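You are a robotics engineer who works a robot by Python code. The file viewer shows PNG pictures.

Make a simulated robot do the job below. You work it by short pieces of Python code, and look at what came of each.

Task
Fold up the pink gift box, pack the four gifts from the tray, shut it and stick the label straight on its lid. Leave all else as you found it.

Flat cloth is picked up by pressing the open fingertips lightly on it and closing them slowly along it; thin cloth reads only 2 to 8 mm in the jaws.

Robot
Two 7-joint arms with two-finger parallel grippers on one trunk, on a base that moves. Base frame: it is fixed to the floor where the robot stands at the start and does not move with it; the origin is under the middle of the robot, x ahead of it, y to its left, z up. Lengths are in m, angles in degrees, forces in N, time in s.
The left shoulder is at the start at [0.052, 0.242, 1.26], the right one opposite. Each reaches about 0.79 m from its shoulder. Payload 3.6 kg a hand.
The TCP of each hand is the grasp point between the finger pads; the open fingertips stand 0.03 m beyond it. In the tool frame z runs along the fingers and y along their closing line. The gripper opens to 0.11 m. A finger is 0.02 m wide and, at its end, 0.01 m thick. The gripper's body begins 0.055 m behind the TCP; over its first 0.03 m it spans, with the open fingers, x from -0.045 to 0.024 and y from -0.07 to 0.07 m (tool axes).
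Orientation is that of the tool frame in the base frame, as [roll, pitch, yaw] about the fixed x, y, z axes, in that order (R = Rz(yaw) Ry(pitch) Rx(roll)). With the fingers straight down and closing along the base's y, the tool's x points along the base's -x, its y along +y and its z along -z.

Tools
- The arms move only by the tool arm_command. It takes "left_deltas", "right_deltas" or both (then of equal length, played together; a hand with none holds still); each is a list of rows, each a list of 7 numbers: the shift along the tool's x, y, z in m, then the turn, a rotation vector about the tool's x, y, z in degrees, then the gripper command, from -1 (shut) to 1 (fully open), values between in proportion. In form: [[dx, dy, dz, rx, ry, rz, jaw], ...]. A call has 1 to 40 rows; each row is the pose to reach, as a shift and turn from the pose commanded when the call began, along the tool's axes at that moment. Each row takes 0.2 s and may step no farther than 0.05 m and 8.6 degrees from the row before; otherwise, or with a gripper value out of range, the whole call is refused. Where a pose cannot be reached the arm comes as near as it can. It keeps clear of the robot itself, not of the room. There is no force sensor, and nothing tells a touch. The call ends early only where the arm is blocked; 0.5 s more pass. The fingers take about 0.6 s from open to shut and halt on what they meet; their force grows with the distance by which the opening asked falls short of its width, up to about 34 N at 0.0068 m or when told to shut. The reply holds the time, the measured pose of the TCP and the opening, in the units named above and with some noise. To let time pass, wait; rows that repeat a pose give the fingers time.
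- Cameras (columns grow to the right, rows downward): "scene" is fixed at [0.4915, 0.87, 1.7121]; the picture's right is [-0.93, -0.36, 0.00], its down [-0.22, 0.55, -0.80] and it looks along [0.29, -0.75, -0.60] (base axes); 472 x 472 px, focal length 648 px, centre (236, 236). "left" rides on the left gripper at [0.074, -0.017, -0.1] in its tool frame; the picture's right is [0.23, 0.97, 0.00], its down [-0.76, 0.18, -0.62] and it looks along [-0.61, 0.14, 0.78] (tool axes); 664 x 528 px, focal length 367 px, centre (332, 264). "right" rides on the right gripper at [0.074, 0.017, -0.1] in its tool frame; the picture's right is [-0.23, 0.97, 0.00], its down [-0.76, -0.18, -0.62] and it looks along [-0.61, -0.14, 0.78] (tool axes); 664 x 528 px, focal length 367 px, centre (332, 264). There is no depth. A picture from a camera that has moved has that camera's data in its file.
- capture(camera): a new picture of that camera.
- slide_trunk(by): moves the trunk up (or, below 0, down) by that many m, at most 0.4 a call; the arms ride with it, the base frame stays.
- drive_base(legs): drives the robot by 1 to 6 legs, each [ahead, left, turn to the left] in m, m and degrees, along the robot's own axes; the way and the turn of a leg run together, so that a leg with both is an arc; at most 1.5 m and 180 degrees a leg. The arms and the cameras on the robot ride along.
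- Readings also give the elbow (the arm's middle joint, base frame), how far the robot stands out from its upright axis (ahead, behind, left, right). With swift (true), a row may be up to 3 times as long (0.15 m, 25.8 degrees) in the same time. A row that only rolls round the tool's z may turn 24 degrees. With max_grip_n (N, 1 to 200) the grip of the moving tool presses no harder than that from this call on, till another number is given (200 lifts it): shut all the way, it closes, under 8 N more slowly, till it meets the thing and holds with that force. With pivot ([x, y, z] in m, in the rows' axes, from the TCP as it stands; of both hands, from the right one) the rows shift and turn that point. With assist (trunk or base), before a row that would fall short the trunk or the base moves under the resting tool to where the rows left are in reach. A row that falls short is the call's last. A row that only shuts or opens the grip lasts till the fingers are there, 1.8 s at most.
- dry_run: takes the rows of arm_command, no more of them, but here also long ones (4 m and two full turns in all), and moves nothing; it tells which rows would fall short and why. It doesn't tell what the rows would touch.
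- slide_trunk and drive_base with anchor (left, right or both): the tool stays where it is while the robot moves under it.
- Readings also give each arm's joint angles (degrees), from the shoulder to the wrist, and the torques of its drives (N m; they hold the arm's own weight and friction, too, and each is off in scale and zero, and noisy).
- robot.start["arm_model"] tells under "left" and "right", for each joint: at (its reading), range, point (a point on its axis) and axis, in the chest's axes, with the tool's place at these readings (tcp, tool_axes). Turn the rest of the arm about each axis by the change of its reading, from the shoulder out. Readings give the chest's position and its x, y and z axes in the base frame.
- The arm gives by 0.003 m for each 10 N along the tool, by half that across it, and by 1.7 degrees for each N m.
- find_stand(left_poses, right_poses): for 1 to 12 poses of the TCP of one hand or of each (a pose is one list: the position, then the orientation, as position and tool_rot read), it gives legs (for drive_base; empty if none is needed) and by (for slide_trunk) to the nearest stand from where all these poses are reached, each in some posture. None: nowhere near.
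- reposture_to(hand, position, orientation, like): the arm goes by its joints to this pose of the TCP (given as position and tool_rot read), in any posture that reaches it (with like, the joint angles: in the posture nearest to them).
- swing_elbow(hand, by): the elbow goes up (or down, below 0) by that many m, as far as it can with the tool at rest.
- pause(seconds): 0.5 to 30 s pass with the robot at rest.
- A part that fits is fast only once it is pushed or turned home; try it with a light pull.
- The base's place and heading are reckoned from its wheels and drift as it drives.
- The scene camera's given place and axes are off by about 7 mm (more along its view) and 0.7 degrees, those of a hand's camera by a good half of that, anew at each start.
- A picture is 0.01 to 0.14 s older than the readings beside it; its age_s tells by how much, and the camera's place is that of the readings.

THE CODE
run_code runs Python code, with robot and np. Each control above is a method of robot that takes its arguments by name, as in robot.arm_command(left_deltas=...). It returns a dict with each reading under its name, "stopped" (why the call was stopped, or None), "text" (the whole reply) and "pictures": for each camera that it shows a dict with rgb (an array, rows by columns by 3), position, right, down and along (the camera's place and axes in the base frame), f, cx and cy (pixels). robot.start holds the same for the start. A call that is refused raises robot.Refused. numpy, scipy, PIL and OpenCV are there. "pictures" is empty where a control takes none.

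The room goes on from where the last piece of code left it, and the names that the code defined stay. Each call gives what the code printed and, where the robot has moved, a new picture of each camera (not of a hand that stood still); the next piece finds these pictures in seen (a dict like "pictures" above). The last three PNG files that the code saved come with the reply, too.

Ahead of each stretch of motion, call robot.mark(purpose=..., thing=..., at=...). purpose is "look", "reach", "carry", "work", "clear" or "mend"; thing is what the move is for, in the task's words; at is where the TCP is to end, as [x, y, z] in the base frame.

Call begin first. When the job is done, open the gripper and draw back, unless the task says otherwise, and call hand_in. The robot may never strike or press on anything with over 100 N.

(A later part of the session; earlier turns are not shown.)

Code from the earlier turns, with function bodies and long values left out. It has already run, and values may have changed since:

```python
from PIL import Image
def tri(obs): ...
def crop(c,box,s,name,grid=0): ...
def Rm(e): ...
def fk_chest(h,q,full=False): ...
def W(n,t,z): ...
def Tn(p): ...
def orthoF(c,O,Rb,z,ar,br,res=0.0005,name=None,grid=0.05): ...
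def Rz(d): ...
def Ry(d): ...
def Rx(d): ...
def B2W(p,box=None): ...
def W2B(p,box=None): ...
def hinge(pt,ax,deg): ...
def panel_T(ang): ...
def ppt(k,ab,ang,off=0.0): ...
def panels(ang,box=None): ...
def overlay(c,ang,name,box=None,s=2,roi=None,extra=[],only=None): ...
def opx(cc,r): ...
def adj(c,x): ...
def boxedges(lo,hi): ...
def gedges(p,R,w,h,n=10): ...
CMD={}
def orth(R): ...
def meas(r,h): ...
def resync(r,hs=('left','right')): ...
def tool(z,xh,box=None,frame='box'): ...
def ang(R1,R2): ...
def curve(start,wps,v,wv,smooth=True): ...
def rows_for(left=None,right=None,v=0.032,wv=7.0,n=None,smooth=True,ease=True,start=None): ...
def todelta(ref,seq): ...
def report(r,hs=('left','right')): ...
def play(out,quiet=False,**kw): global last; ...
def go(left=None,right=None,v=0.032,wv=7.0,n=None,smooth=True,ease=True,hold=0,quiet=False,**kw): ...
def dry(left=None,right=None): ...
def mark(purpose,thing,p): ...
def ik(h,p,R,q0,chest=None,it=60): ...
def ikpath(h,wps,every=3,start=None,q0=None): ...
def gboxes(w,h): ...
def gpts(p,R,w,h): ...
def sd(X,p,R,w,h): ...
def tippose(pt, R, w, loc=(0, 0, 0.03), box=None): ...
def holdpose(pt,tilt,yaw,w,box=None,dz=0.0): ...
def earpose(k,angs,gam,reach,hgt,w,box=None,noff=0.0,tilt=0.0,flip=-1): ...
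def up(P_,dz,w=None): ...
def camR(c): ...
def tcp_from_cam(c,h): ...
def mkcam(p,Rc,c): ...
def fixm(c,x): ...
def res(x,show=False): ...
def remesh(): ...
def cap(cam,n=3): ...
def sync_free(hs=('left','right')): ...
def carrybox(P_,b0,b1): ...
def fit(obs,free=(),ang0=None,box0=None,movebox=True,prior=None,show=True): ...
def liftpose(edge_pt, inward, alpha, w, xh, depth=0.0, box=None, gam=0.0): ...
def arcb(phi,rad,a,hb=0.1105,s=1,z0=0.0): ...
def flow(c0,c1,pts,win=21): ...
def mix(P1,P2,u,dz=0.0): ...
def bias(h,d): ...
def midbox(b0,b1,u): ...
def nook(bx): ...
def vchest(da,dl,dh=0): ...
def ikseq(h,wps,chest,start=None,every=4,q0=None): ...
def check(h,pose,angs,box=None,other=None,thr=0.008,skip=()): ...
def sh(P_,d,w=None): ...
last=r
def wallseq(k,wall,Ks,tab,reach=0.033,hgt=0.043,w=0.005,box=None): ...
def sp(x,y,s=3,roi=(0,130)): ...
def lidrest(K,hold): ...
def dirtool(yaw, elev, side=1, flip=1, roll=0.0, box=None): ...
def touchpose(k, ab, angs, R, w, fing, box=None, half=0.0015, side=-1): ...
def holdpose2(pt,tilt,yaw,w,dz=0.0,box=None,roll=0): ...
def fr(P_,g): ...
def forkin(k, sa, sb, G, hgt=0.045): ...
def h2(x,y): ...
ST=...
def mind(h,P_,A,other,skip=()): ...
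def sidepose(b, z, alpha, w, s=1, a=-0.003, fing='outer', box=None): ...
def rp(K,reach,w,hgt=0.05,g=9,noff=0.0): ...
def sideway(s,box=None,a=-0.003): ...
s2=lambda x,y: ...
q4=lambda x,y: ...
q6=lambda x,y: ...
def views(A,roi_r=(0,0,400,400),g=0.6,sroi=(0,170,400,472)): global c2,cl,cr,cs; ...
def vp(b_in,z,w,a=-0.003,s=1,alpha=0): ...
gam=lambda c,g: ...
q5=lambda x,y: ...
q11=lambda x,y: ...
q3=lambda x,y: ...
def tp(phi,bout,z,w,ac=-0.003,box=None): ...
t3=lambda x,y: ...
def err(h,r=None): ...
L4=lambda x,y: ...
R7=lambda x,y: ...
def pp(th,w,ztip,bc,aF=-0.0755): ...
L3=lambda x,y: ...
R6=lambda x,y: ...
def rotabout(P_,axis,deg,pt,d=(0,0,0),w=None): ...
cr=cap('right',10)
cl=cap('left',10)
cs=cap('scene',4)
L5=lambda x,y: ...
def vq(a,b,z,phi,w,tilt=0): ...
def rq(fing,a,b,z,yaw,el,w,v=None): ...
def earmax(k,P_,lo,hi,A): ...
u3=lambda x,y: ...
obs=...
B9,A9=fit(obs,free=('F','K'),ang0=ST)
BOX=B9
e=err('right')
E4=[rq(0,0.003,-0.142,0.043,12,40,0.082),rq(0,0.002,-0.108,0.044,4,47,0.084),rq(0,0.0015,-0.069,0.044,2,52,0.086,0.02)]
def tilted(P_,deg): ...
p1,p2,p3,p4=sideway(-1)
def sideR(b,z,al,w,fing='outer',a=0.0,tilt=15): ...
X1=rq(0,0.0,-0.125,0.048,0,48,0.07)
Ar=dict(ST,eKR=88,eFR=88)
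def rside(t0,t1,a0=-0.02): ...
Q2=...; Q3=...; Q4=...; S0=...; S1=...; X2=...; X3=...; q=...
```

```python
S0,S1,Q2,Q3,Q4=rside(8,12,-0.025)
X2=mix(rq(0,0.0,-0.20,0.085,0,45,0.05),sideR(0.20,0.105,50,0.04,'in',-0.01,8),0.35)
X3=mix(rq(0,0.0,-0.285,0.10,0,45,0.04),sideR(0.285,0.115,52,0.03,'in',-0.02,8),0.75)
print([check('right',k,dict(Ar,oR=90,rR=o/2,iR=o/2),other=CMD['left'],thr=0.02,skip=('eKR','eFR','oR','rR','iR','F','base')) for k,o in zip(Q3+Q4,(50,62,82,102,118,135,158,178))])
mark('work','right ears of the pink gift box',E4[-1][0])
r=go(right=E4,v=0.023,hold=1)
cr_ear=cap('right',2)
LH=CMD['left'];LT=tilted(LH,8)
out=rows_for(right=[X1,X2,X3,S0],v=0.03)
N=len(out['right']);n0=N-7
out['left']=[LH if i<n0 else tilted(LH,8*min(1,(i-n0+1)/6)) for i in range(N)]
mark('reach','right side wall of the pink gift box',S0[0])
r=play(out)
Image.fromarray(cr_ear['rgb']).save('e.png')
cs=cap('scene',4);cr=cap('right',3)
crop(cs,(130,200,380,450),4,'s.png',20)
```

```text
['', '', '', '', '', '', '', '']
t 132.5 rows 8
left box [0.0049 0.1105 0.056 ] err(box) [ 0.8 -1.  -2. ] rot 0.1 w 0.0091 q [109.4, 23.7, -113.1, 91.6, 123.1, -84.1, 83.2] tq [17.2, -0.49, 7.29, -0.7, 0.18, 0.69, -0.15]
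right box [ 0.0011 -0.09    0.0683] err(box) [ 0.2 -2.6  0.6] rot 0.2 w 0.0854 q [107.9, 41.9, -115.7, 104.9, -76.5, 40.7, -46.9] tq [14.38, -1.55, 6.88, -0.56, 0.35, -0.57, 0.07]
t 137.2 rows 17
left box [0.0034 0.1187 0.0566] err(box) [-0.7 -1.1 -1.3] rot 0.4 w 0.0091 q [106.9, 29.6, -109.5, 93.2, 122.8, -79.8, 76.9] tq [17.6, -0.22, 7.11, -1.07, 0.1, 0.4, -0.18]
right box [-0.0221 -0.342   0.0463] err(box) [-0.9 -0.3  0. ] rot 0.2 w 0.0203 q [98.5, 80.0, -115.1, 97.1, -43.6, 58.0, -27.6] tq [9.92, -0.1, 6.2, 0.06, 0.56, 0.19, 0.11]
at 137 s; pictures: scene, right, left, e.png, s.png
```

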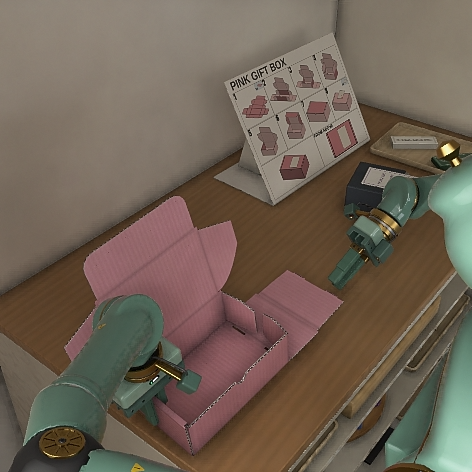

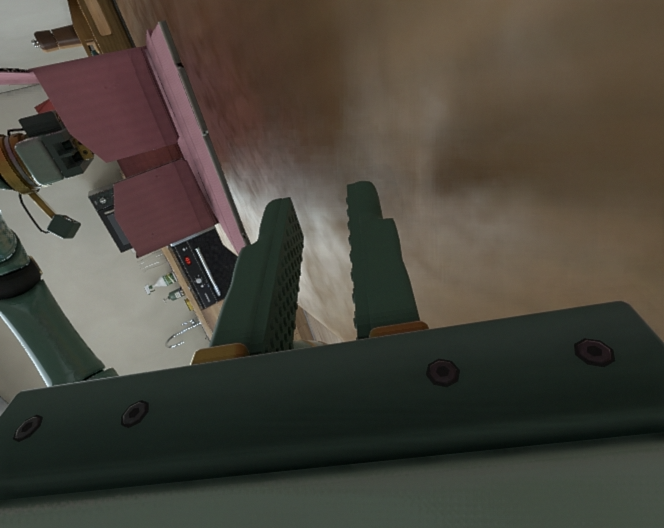

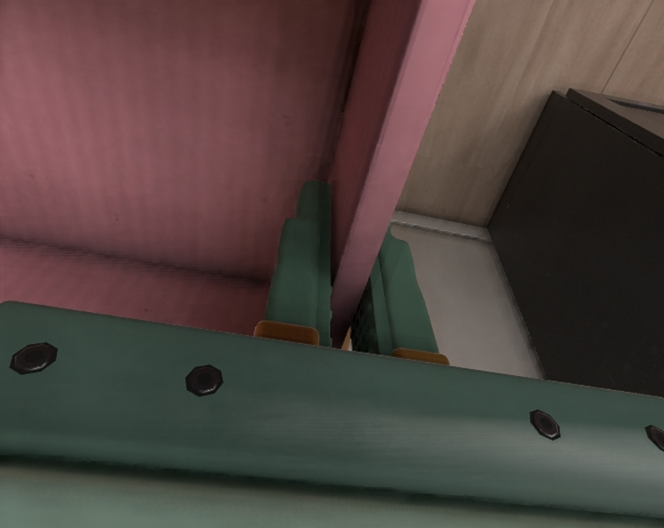

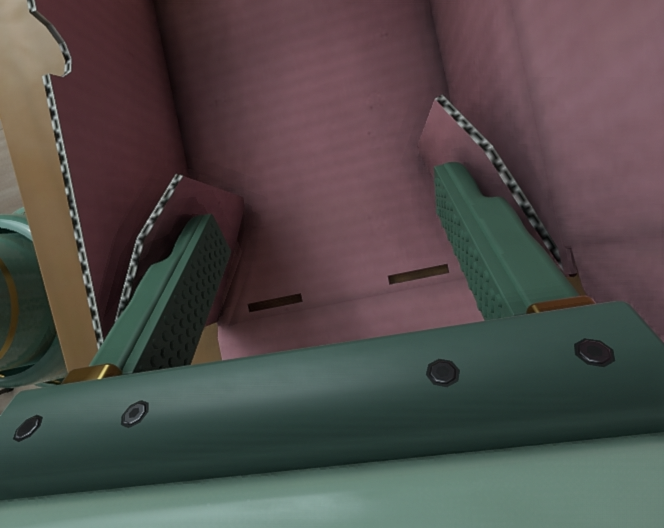

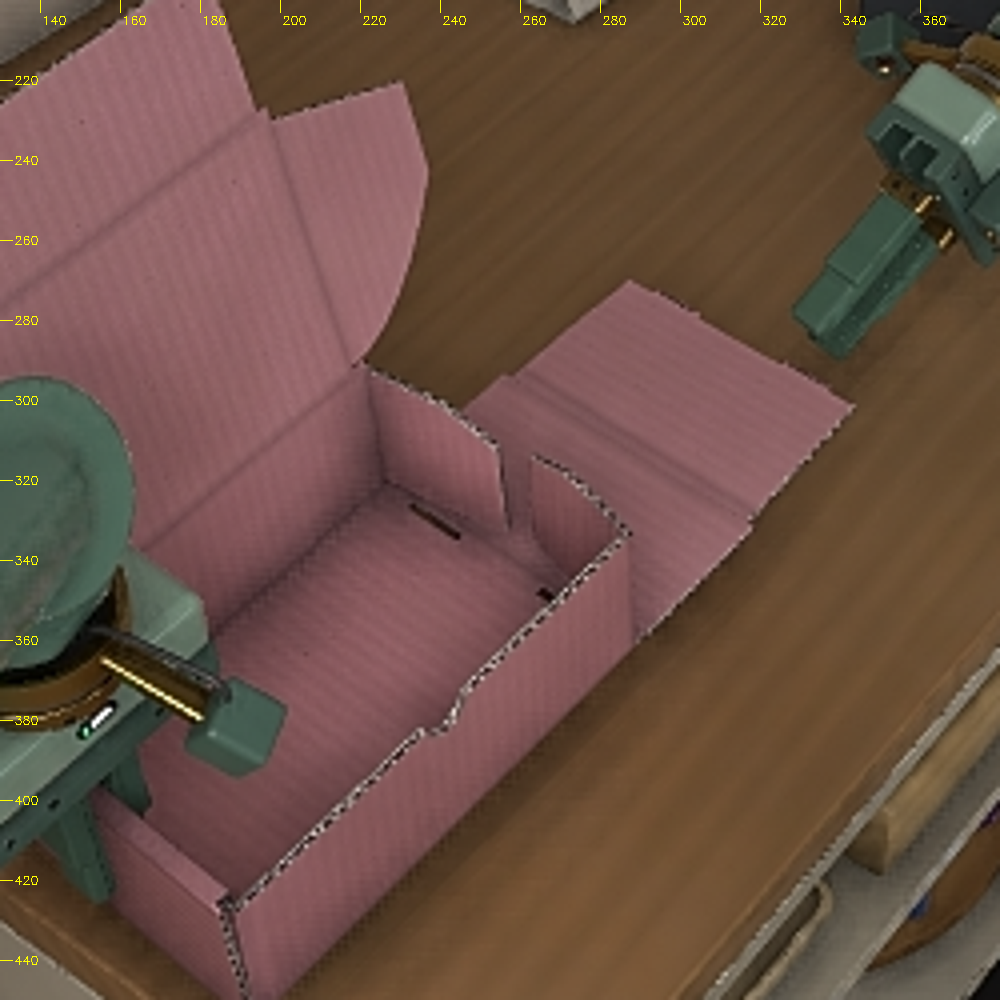

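```python
S4=lambda x,y:(130+x/4,200+y/4)
for nm,a_,b_ in [('back corner',S4(630,281),(161,22)),('front corner',S4(853,407),(247,246)),('eKR tip',S4(498,447),(107,162)),('eFR tip',S4(533,456),(113,184))]:
    x,e=tri([(cs,*a_),(cr,*b_)]);print(nm,W2B(x)*1000,e)
print(W2B(meas(last,'right')[0]+meas(last,'right')[1]@np.array([0,-0.02,0.03])))
```

```text
back corner [  58.0762 -268.9465   52.4596] [0.0007, 0.0007]
front corner [ -56.1135 -265.2386   49.4639] [0.0146, 0.0146]
eKR tip [   2.0476 -106.9758   92.6775] [0.0009, 0.0009]
eFR tip [ -14.0644 -110.1156   96.0846] [0.0003, 0.0003]
[-0.018  -0.3061  0.0457]
at 137 s; pictures: none, as the robot has not moved
```

```python
out=rows_for(right=[S1]+Q2,v=0.024)
N=len(out['right']);print(N,[round(W2B(k[0])[1],3) for k in out['right'][:5]])
LH2=up(LH,-0.0005)
out['left']=[LT if i<3 else tilted(LH2,8*max(0,1-(i-2)/4)) for i in range(N)]
mark('work','right side wall of the pink gift box',Q2[-1][0])
r=play(out)
A0=dict(ST,eKR=90,eFR=90,oR=89,rR=18,iR=18)
def viewsR(A,g=0.6,sroi=(100,200,400,472)):
    global cs,cl,cr
    cs=cap('scene',3);cr=cap('right',3)
    _=overlay(cs,A,'s.png',BOX,4,sroi)
    _=overlay(gam(cr,g),A,'r.png',BOX,2)
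viewsR(A0)
```

```text
11 [np.float64(-0.327), np.float64(-0.305), np.float64(-0.287), np.float64(-0.273), np.float64(-0.254)]
t 139.9 rows 11
left box [0.0046 0.1109 0.0571] err(box) [ 0.5 -0.6 -0.4] rot 0.2 w 0.0091 q [109.2, 23.8, -112.8, 91.4, 123.2, -84.3, 82.9] tq [18.2, -1.92, 7.52, -1.2, 0.38, 0.71, -0.09]
right box [-0.0204 -0.1319  0.097 ] err(box) [ 0.8 -1.2  0.9] rot 0.4 w 0.0619 q [104.1, 59.7, -118.9, 113.8, -20.8, 22.3, -11.5] tq [12.43, -2.88, 6.27, 1.22, 0.3, 0.08, 0.12]
at 140 s; pictures: scene, right, left, s.png, r.png
```

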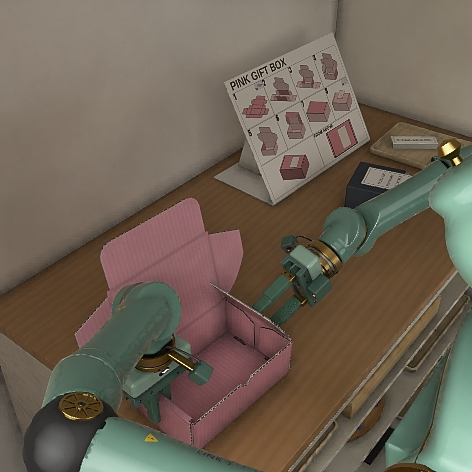

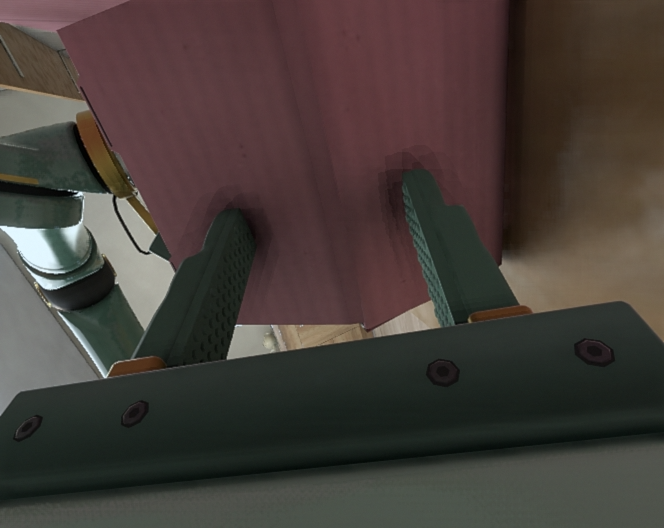

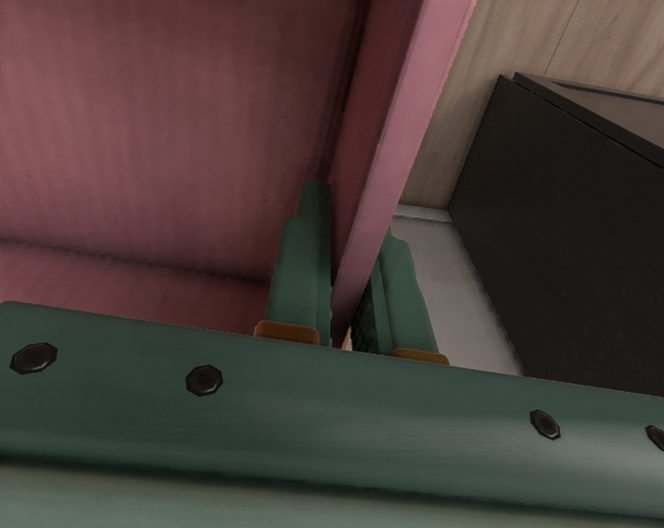

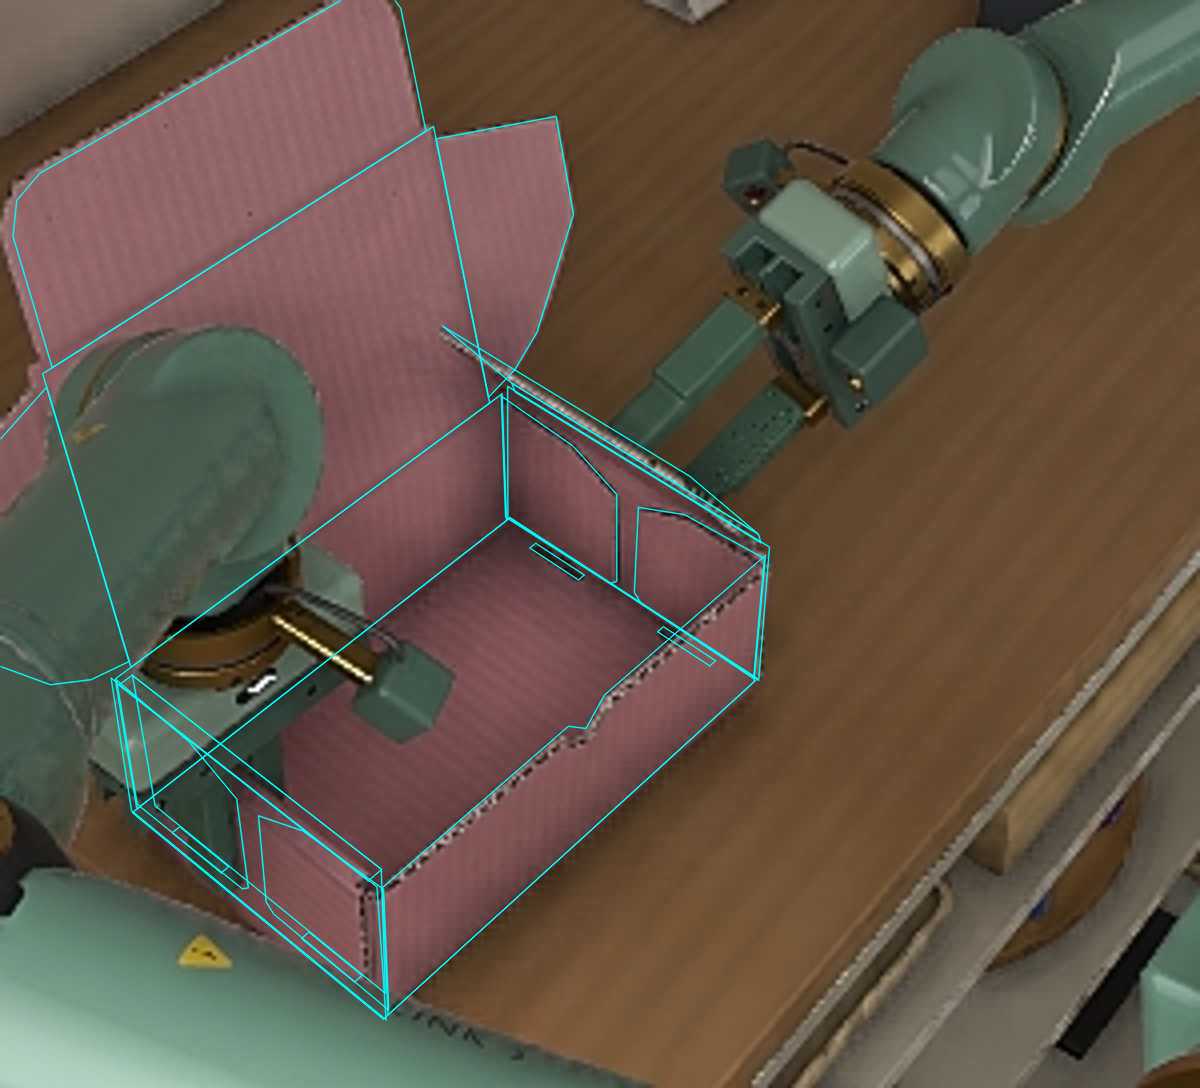

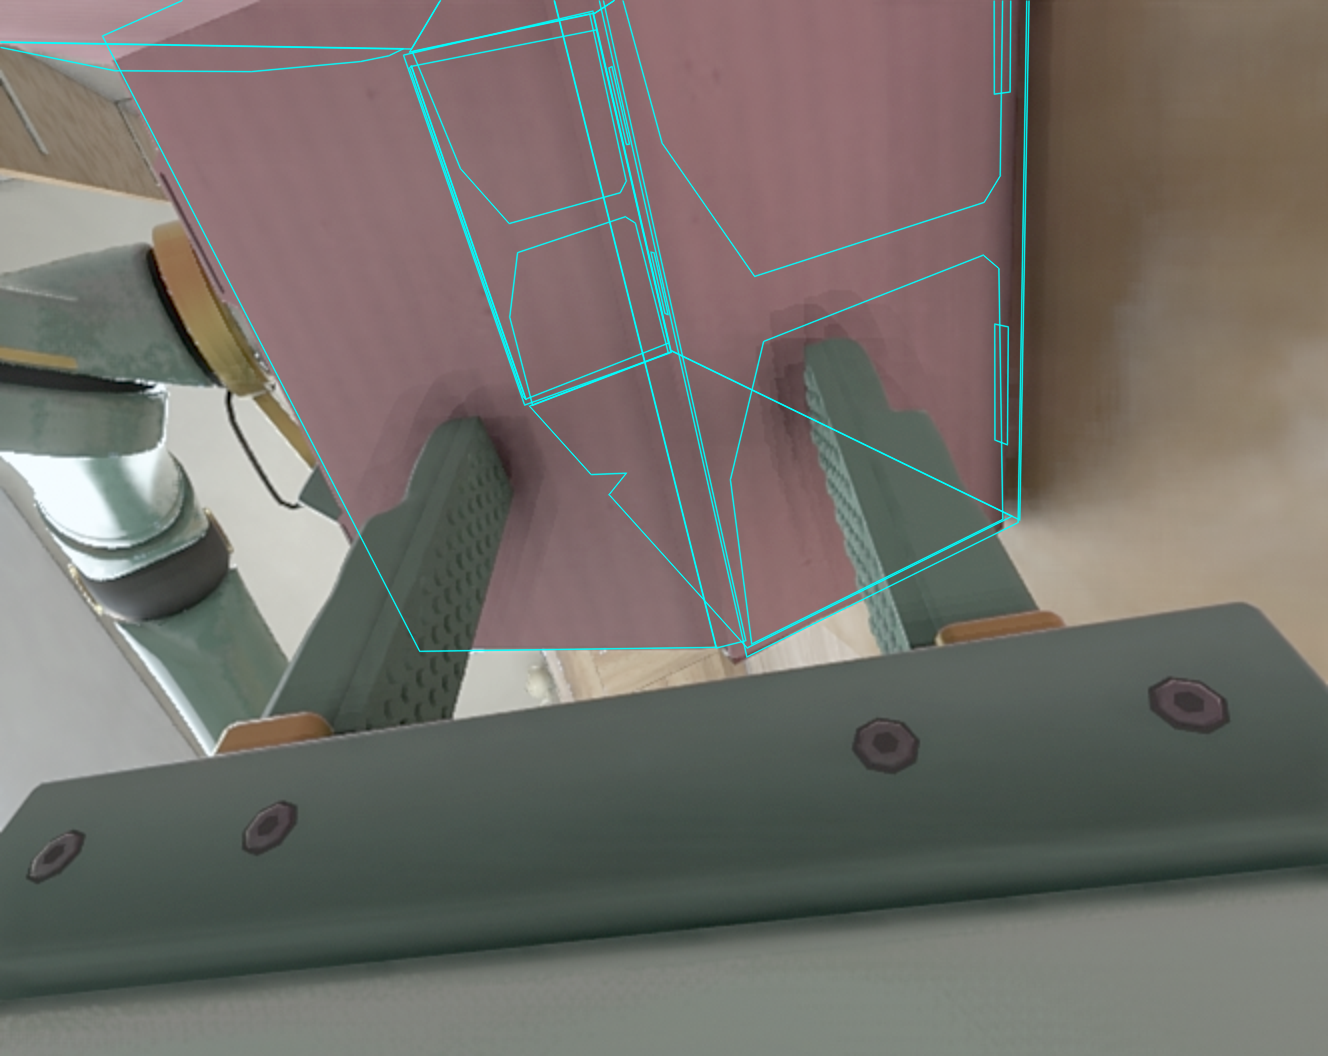

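```python
S4=lambda x,y:(100+x/4,200+y/4)
obs=[(cs,'base',(0.038,-0.1073),S4(555,561)),(cs,'F',(-0.1505,0.111),S4(374,893),0),(cs,'F',(-0.1505,-0.111),S4(762,563),0),(cs,'dR',(0.26,-0.172),S4(555,118)),(cr,'oR',(-0.0735,-0.1928),h2(735,662),-0.001),(cr,'iR',(0.0664,-0.2755),h2(113,61),-0.001),(cr,'oR',(-0.0735,-0.113),h2(1012,526),-0.001)]
B10,A10=fit(obs,free=('F','oR','rR','iR'),ang0=A0)
print(W2B(B10['O'])*1000);BOX=B10
S0,S1,Q2,Q3,Q4=rside(8,12,-0.025)
mark('work','right inner wall of the pink gift box',Q4[-1][0])
r=go(right=Q3+Q4[:1],v=0.02,wv=6.5)
e=err('right')
if e[2]<3:
    r=go(right=Q4[1:3],v=0.009)
viewsR(dict(A0,oR=90,rR=79,iR=79))
```

```text
box [0.6825 0.4416 0.8619] -20.87 shift [-1.3206  3.9303] {'F': 90.5, 'oR': 90.2, 'rR': 22.1, 'iR': 12.0} res [1.6 0.4 0.6 1.4 3.7 0.2 1.6]
[-2.6234  3.2107  0.    ]
t 142.5 rows 11
left box [0.0067 0.1072 0.0572] err(box) [ 0.3 -1.2 -0.3] rot 0.2 w 0.0091 q [109.8, 23.9, -112.8, 92.0, 123.1, -84.4, 83.5] tq [18.05, -1.14, 7.06, -1.32, 0.27, 0.51, -0.1]
right box [-0.0238 -0.0913  0.0823] err(box) [-0.5 -0.6  1. ] rot 0.1 w 0.0550 q [137.2, 12.9, -140.1, 113.8, -90.5, 43.9, 79.5] tq [12.96, -0.43, 3.83, -3.41, -0.14, -0.47, 0.13]
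t 144.1 rows 5
left box [0.0066 0.1081 0.0571] err(box) [ 0.3 -0.3 -0.4] rot 0.4 w 0.0091 q [109.6, 23.8, -113.0, 91.8, 123.0, -84.5, 83.5] tq [17.5, -1.27, 8.3, -0.34, 0.4, 1.2, -0.12]
right box [-0.0231 -0.1007  0.0576] err(box) [ 0.2 -0.8  1.6] rot 0.2 w 0.0291 q [130.6, 13.6, -137.1, 111.9, -99.6, 53.4, 79.5] tq [13.22, -0.5, 4.98, -3.08, -0.18, -0.75, -0.02]
at 144 s; pictures: scene, right, s.png, r.png
```

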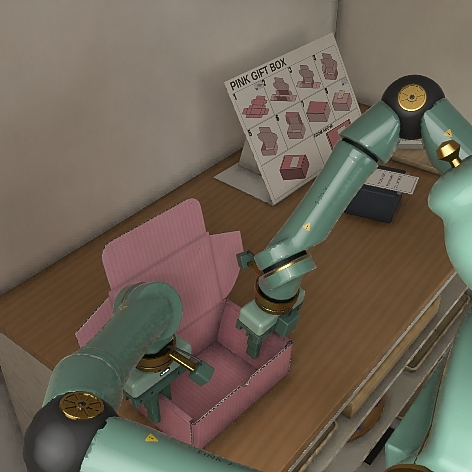

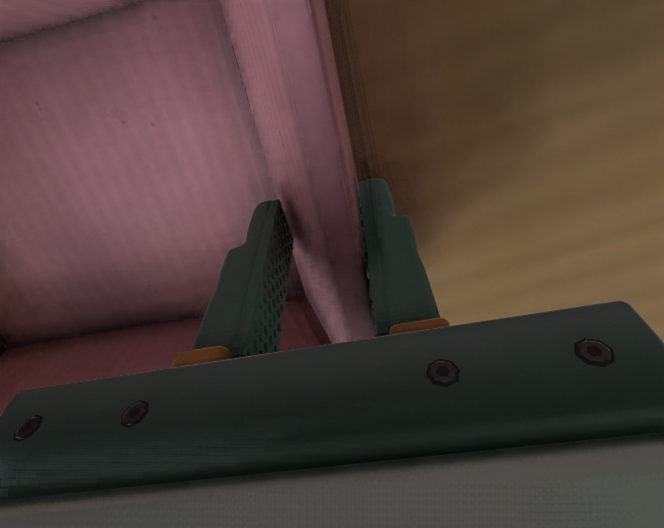

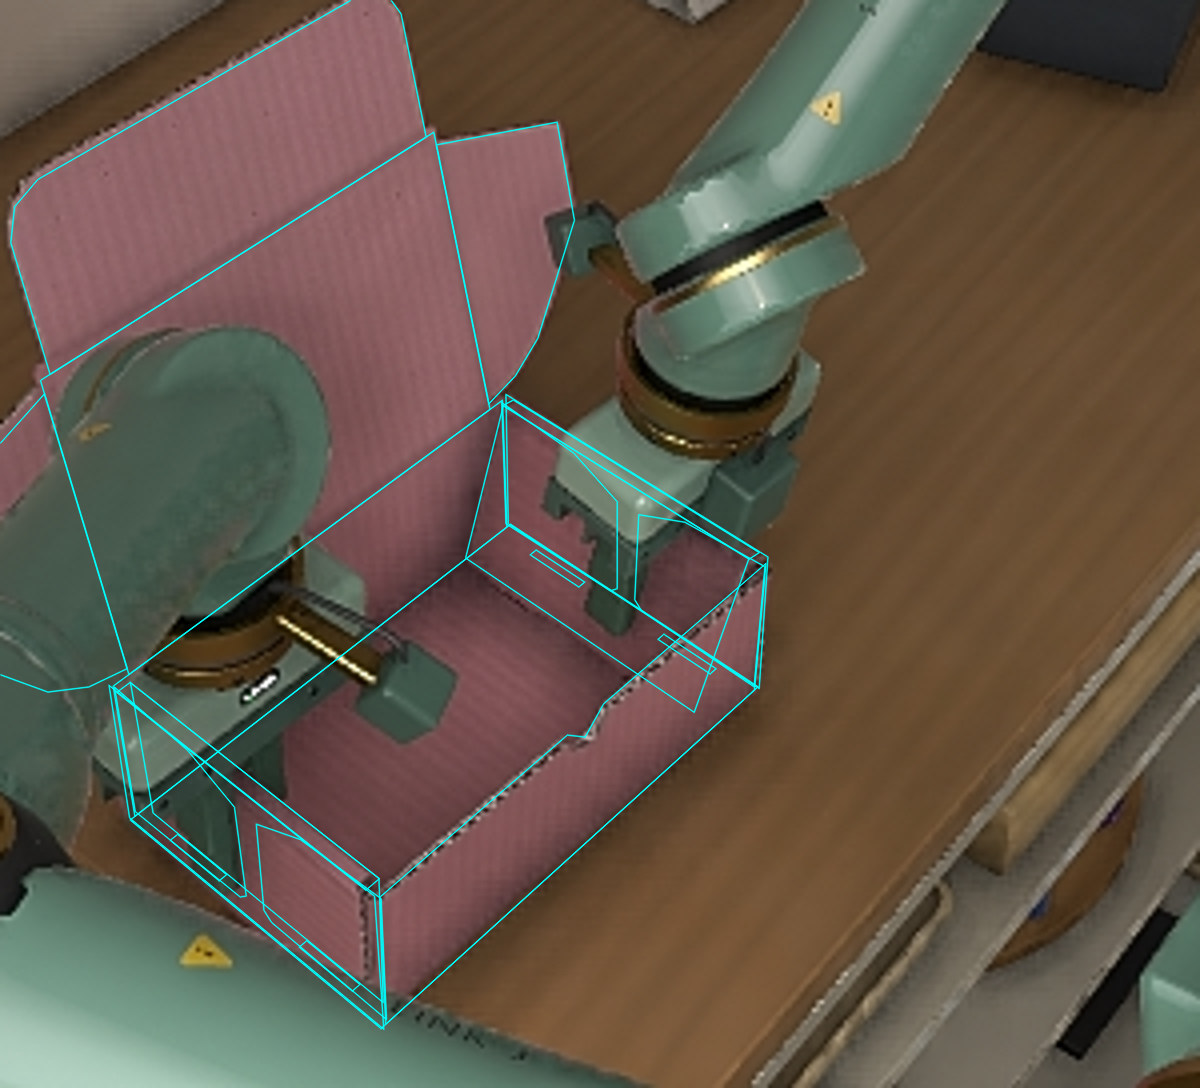

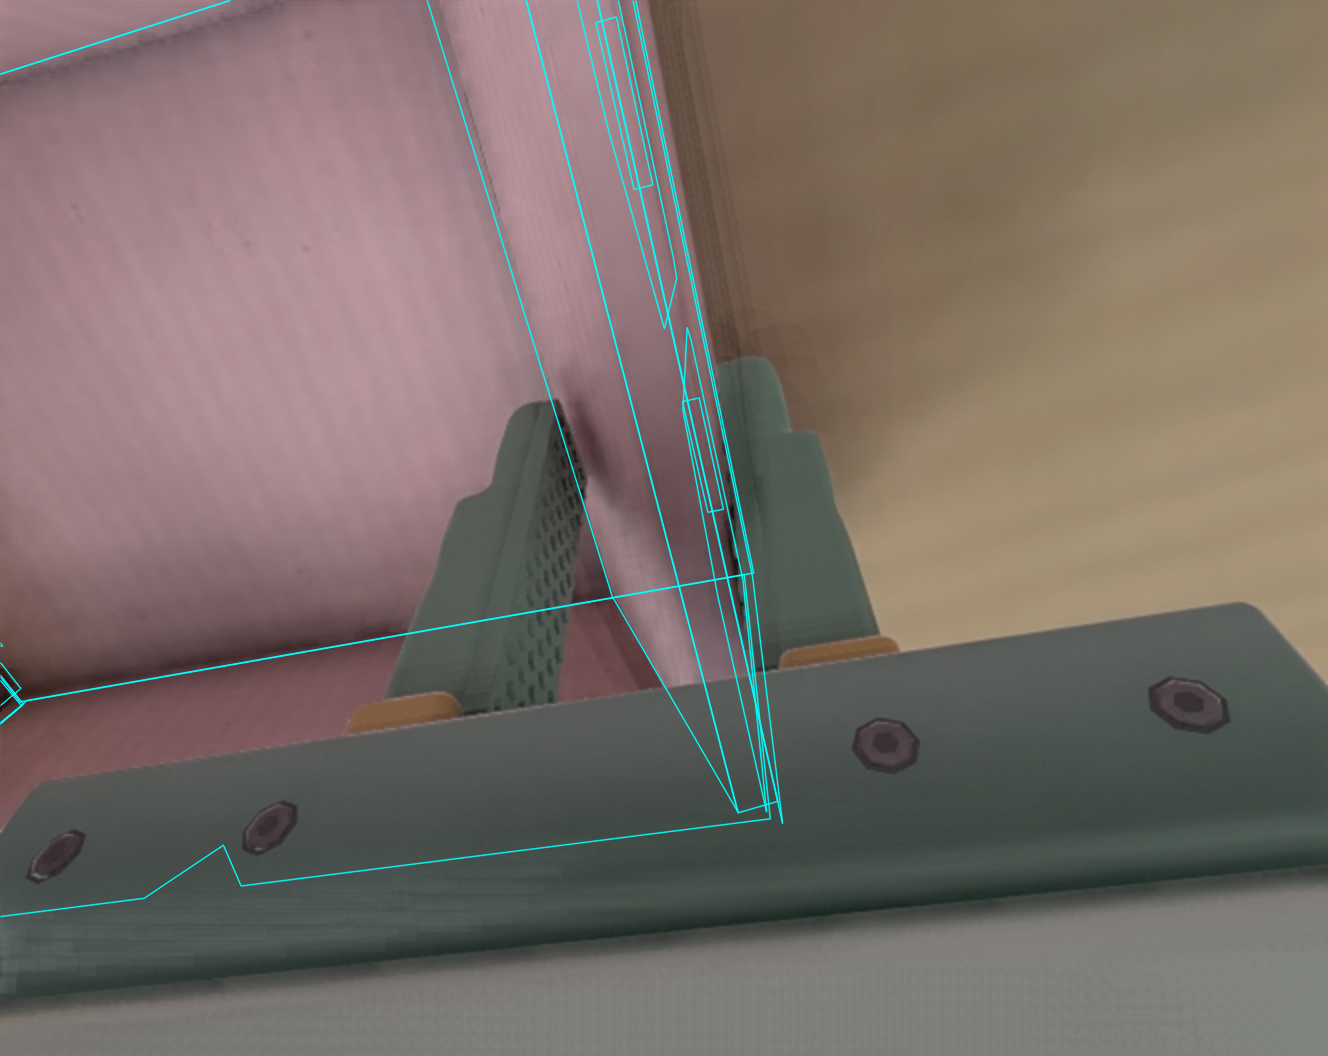

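```python
def RP(z,w,a,t): return sideR(0.1098+w/2,z,0,w,a=a,tilt=t)
Q5=[sideR(0.115,0.022,0,0.018,a=-0.005,tilt=18),RP(0.018,0.0115,0.02,25),RP(0.016,0.0083,0.02,25),RP(0.008,0.0083,0.02,25)+(0.005,)]
for k in Q5: print(check('right',k,dict(Ar,oR=90,rR=90,iR=90),other=CMD['left'],thr=0.004,skip=('eKR','eFR','oR','iR')))
mark('work','tabs of the right wall of the pink gift box',Q5[-1][0])
r=go(right=Q5,v=0.012,wv=5)
cs=cap('scene',8);cr=cap('right',8);cl=cap('left',6)
crop(gam(cs,0.7),(205,285,305,380),10,'s.png',10)
crop(gam(cr,0.5),(180,0,460,360),3,'r.png',20)
```

```text
fin+/rR 2
fin+/rR 3, fin-/rR 2, car+/rR 3, car-/rR 2
fin+/rR 1, fin-/rR 1, car+/rR 1, car-/rR 1
fin+/rR 1, fin-/rR 1, car+/rR -1, car-/rR -1, body/rR -0, motor/rR -0
t 145.9 rows 7
left box [0.0076 0.1097 0.0554] err(box) [ 1.3  1.3 -2.1] rot 1.7 w 0.0103 q [109.9, 23.7, -113.1, 91.3, 123.8, -84.7, 84.5] tq [17.58, -2.83, 8.26, 1.95, 1.01, 0.75, -0.89]
right box [ 0.0125 -0.1108  0.046 ] err(box) [-2.1 -1.   7.4] rot 1.6 w 0.0114 q [123.4, 19.9, -133.2, 113.9, -128.9, 61.0, 90.2] tq [9.72, -2.02, 2.29, -3.2, -0.17, 0.04, 0.45]
at 146 s; pictures: scene, right, s.png, r.png
```

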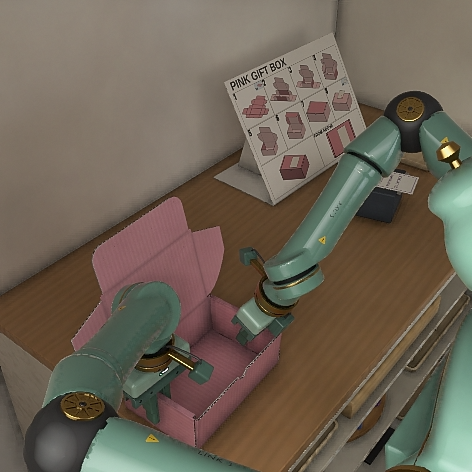

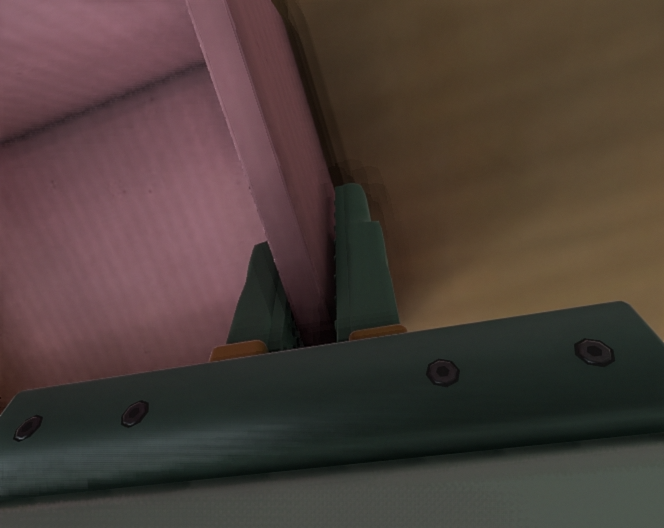

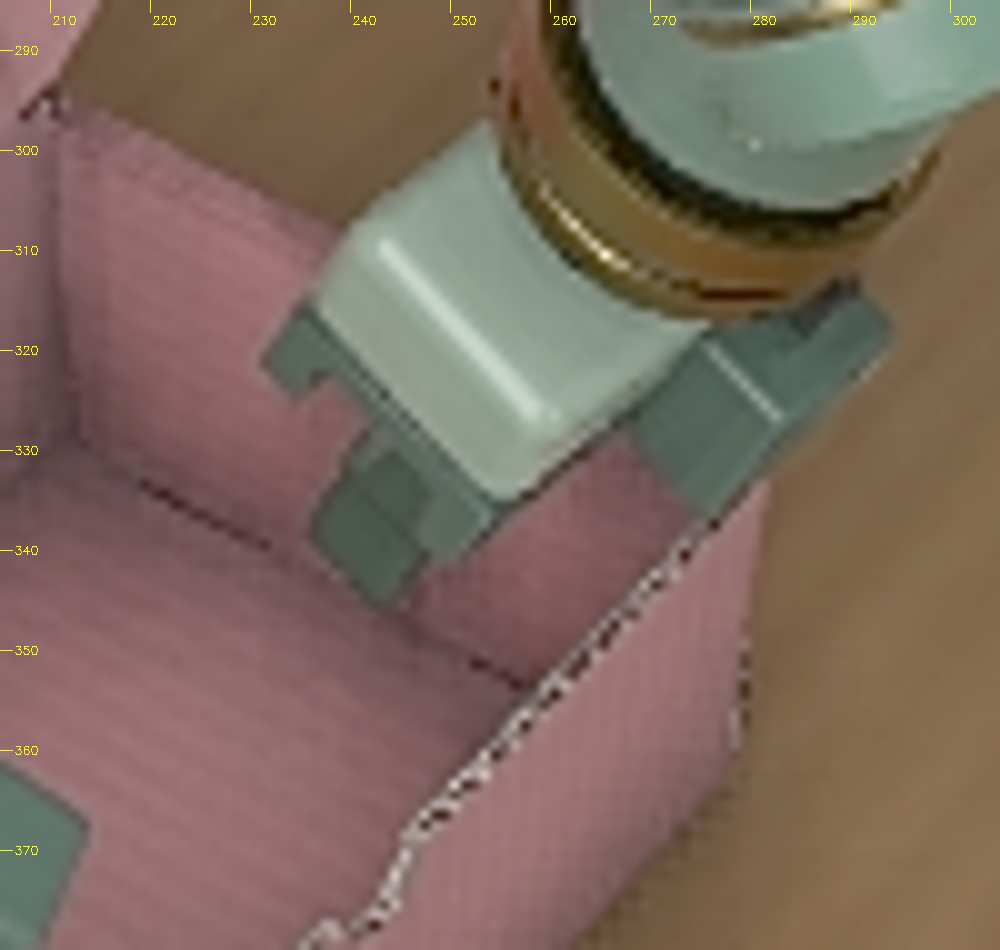

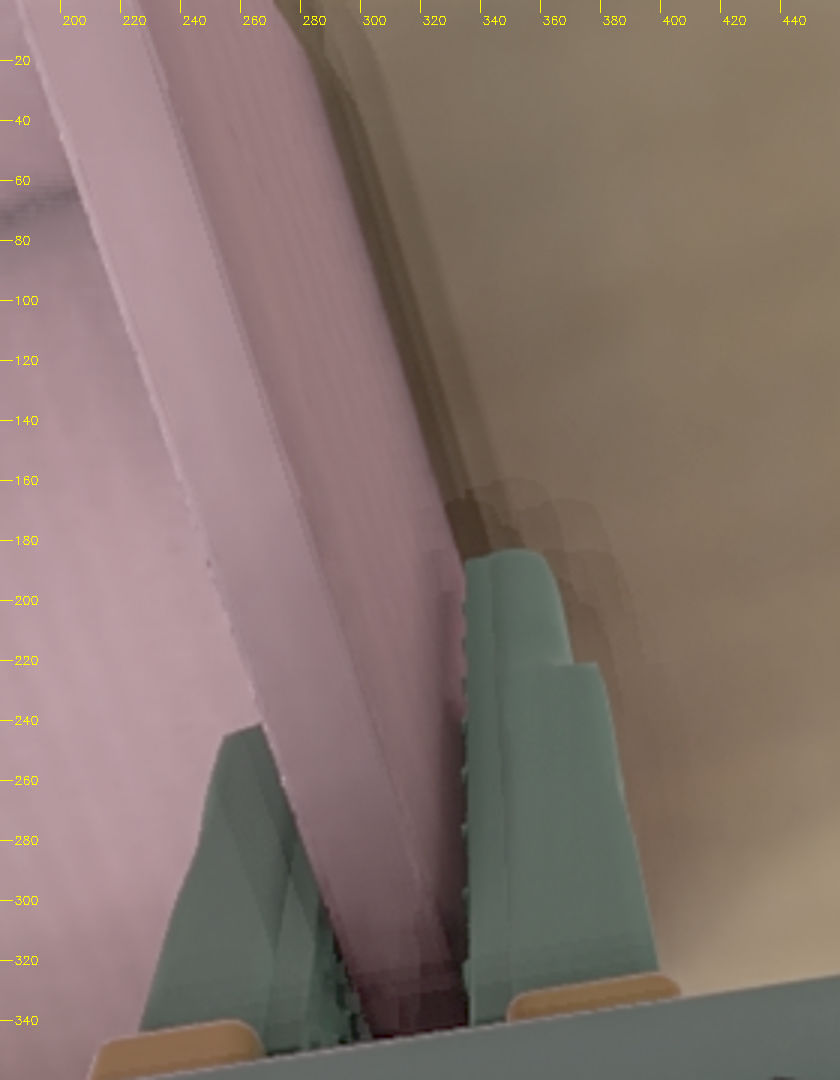

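```python
crop(gam(cs,0.8),(60,180,310,470),4,'s.png',20)
Image.fromarray(gam(cl,0.6)['rgb']).resize((1328,1056),Image.BICUBIC).save('l.png')
```

```text
at 146 s; pictures: s.png, l.png
```

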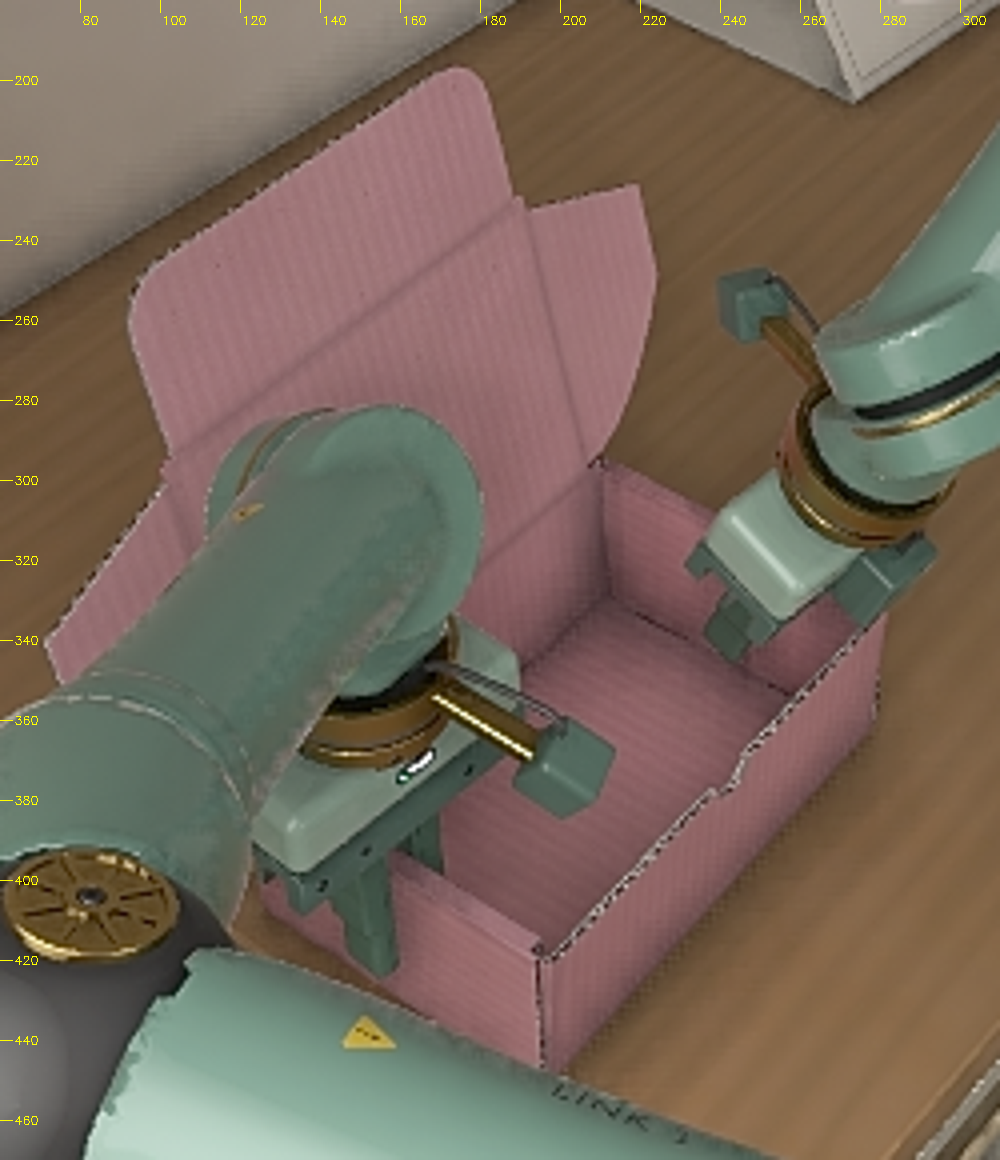

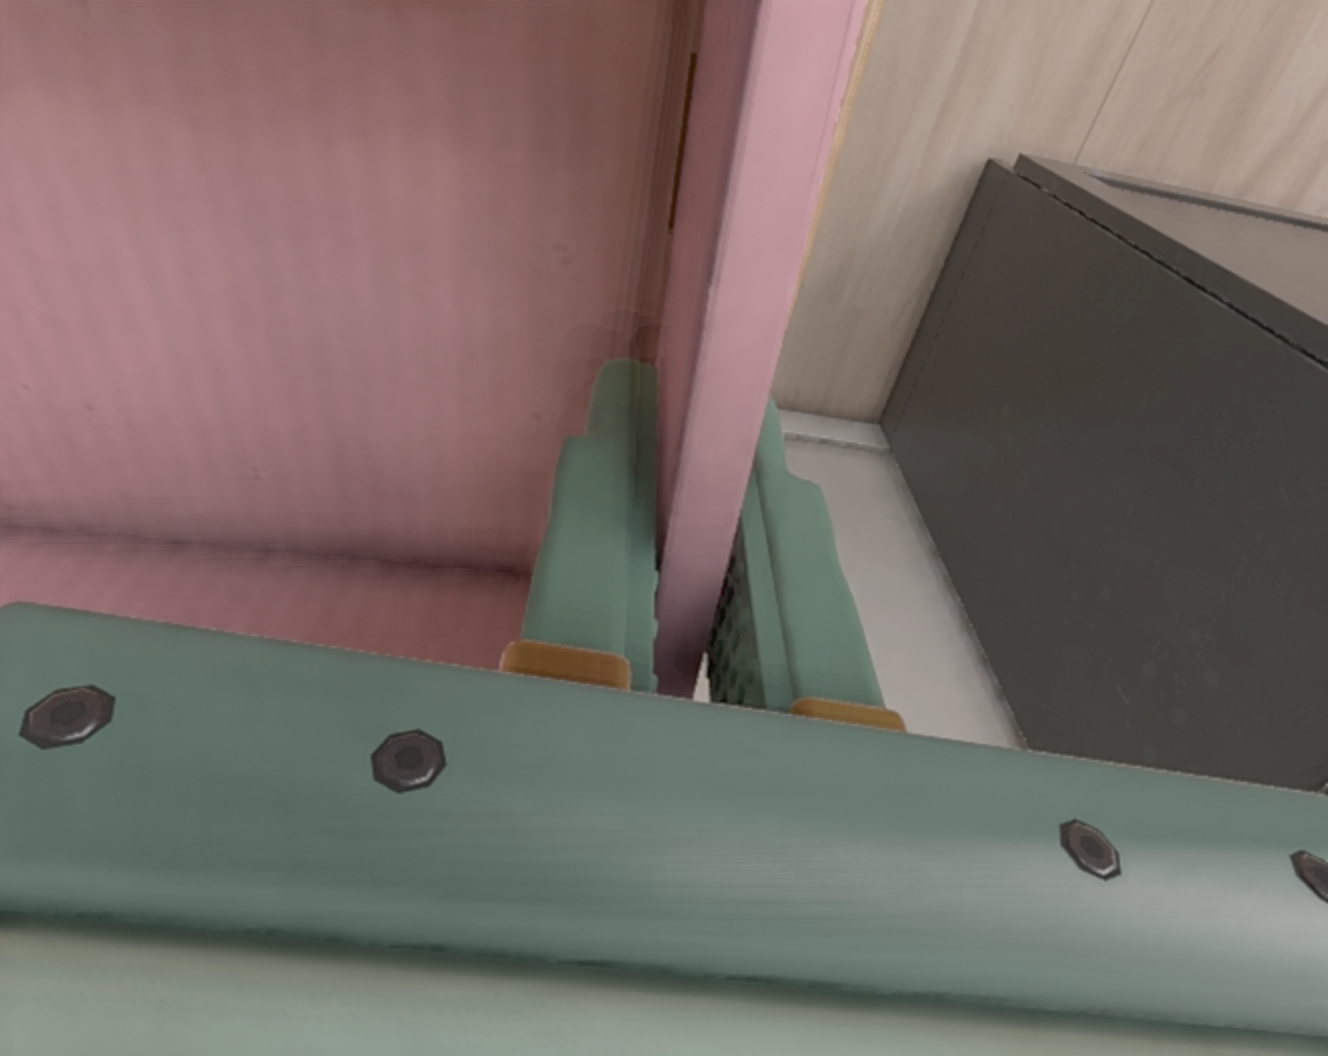

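```python
S4=lambda x,y:(60+x/4,180+y/4)
ST.update(eKR=90,eFR=90,oR=90,rR=90,iR=90,F=89.5,K=89)
obs=[(cs,'dL',(0.26,0.172),S4(45,645)),(cs,'dR',(0.26,-0.172),S4(638,185)),(cs,'F',(-0.1505,0.111),S4(550,963),0),(cs,'F',(-0.1505,0.0105),S4(712,792),0),(cs,'F',(-0.1505,-0.0105),S4(742,757),0),(cs,'base',(0.0715,-0.1045),S4(610,598)),(cs,'K',(0.15,-0.111),S4(603,462),0),(cs,'base',(-0.074,-0.1135),S4(876,730),-0.001),
(cl,'base',(-0.0525,0.1053),h2(693,54)),(cl,'base',(-0.0235,0.1053),h2(670,233))]
B11,A11=fit(obs,free=('K','lid'),ang0=ST)
_=overlay(cs,A11,'s.png',B11,4,(60,180,310,470));_=overlay(gam(cr,0.6),A11,'r.png',B11,2)
for h in('left','right'):
    p,R,w=meas(last,h);print(h,W2B(p,B11),W2B(CMD[h][0],B11),(Rz(B11['yaw']).T@R).round(3)[:,1],(Rz(B11['yaw']).T@CMD[h][1]).round(3)[:,1])
p,R,w=meas(last,'right');print('tip',W2B(p+R@np.array([-0.01,0,0.03]),B11),'body edge',W2B(p+R@np.array([-0.024,0,-0.055]),B11),'motor',W2B(p+R@np.array([-0.045,0,-0.06]),B11))
```

```text
box [0.6977 0.4399 0.8619] -14.83 shift [14.0666 -6.0755] {'K': 88.4, 'lid': -12.2} res [1.3 1.  2.3 2.7 2.3 1.  0.6 1.7 1.6 2. ]
left [0.004  0.1105 0.0554] [0.0025 0.1093 0.0575] [0.088 0.996 0.005] [0.117 0.993 0.   ]
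right [-0.0144 -0.1092  0.046 ] [-0.0122 -0.1085  0.0386] [-0.086 -0.996 -0.021] [-0.105 -0.994  0.   ]
tip [-0.0107 -0.1089  0.0146] body edge [-0.0594 -0.1061  0.0856] motor [-0.0804 -0.1042  0.0813]
at 146 s; pictures: s.png, r.png
```

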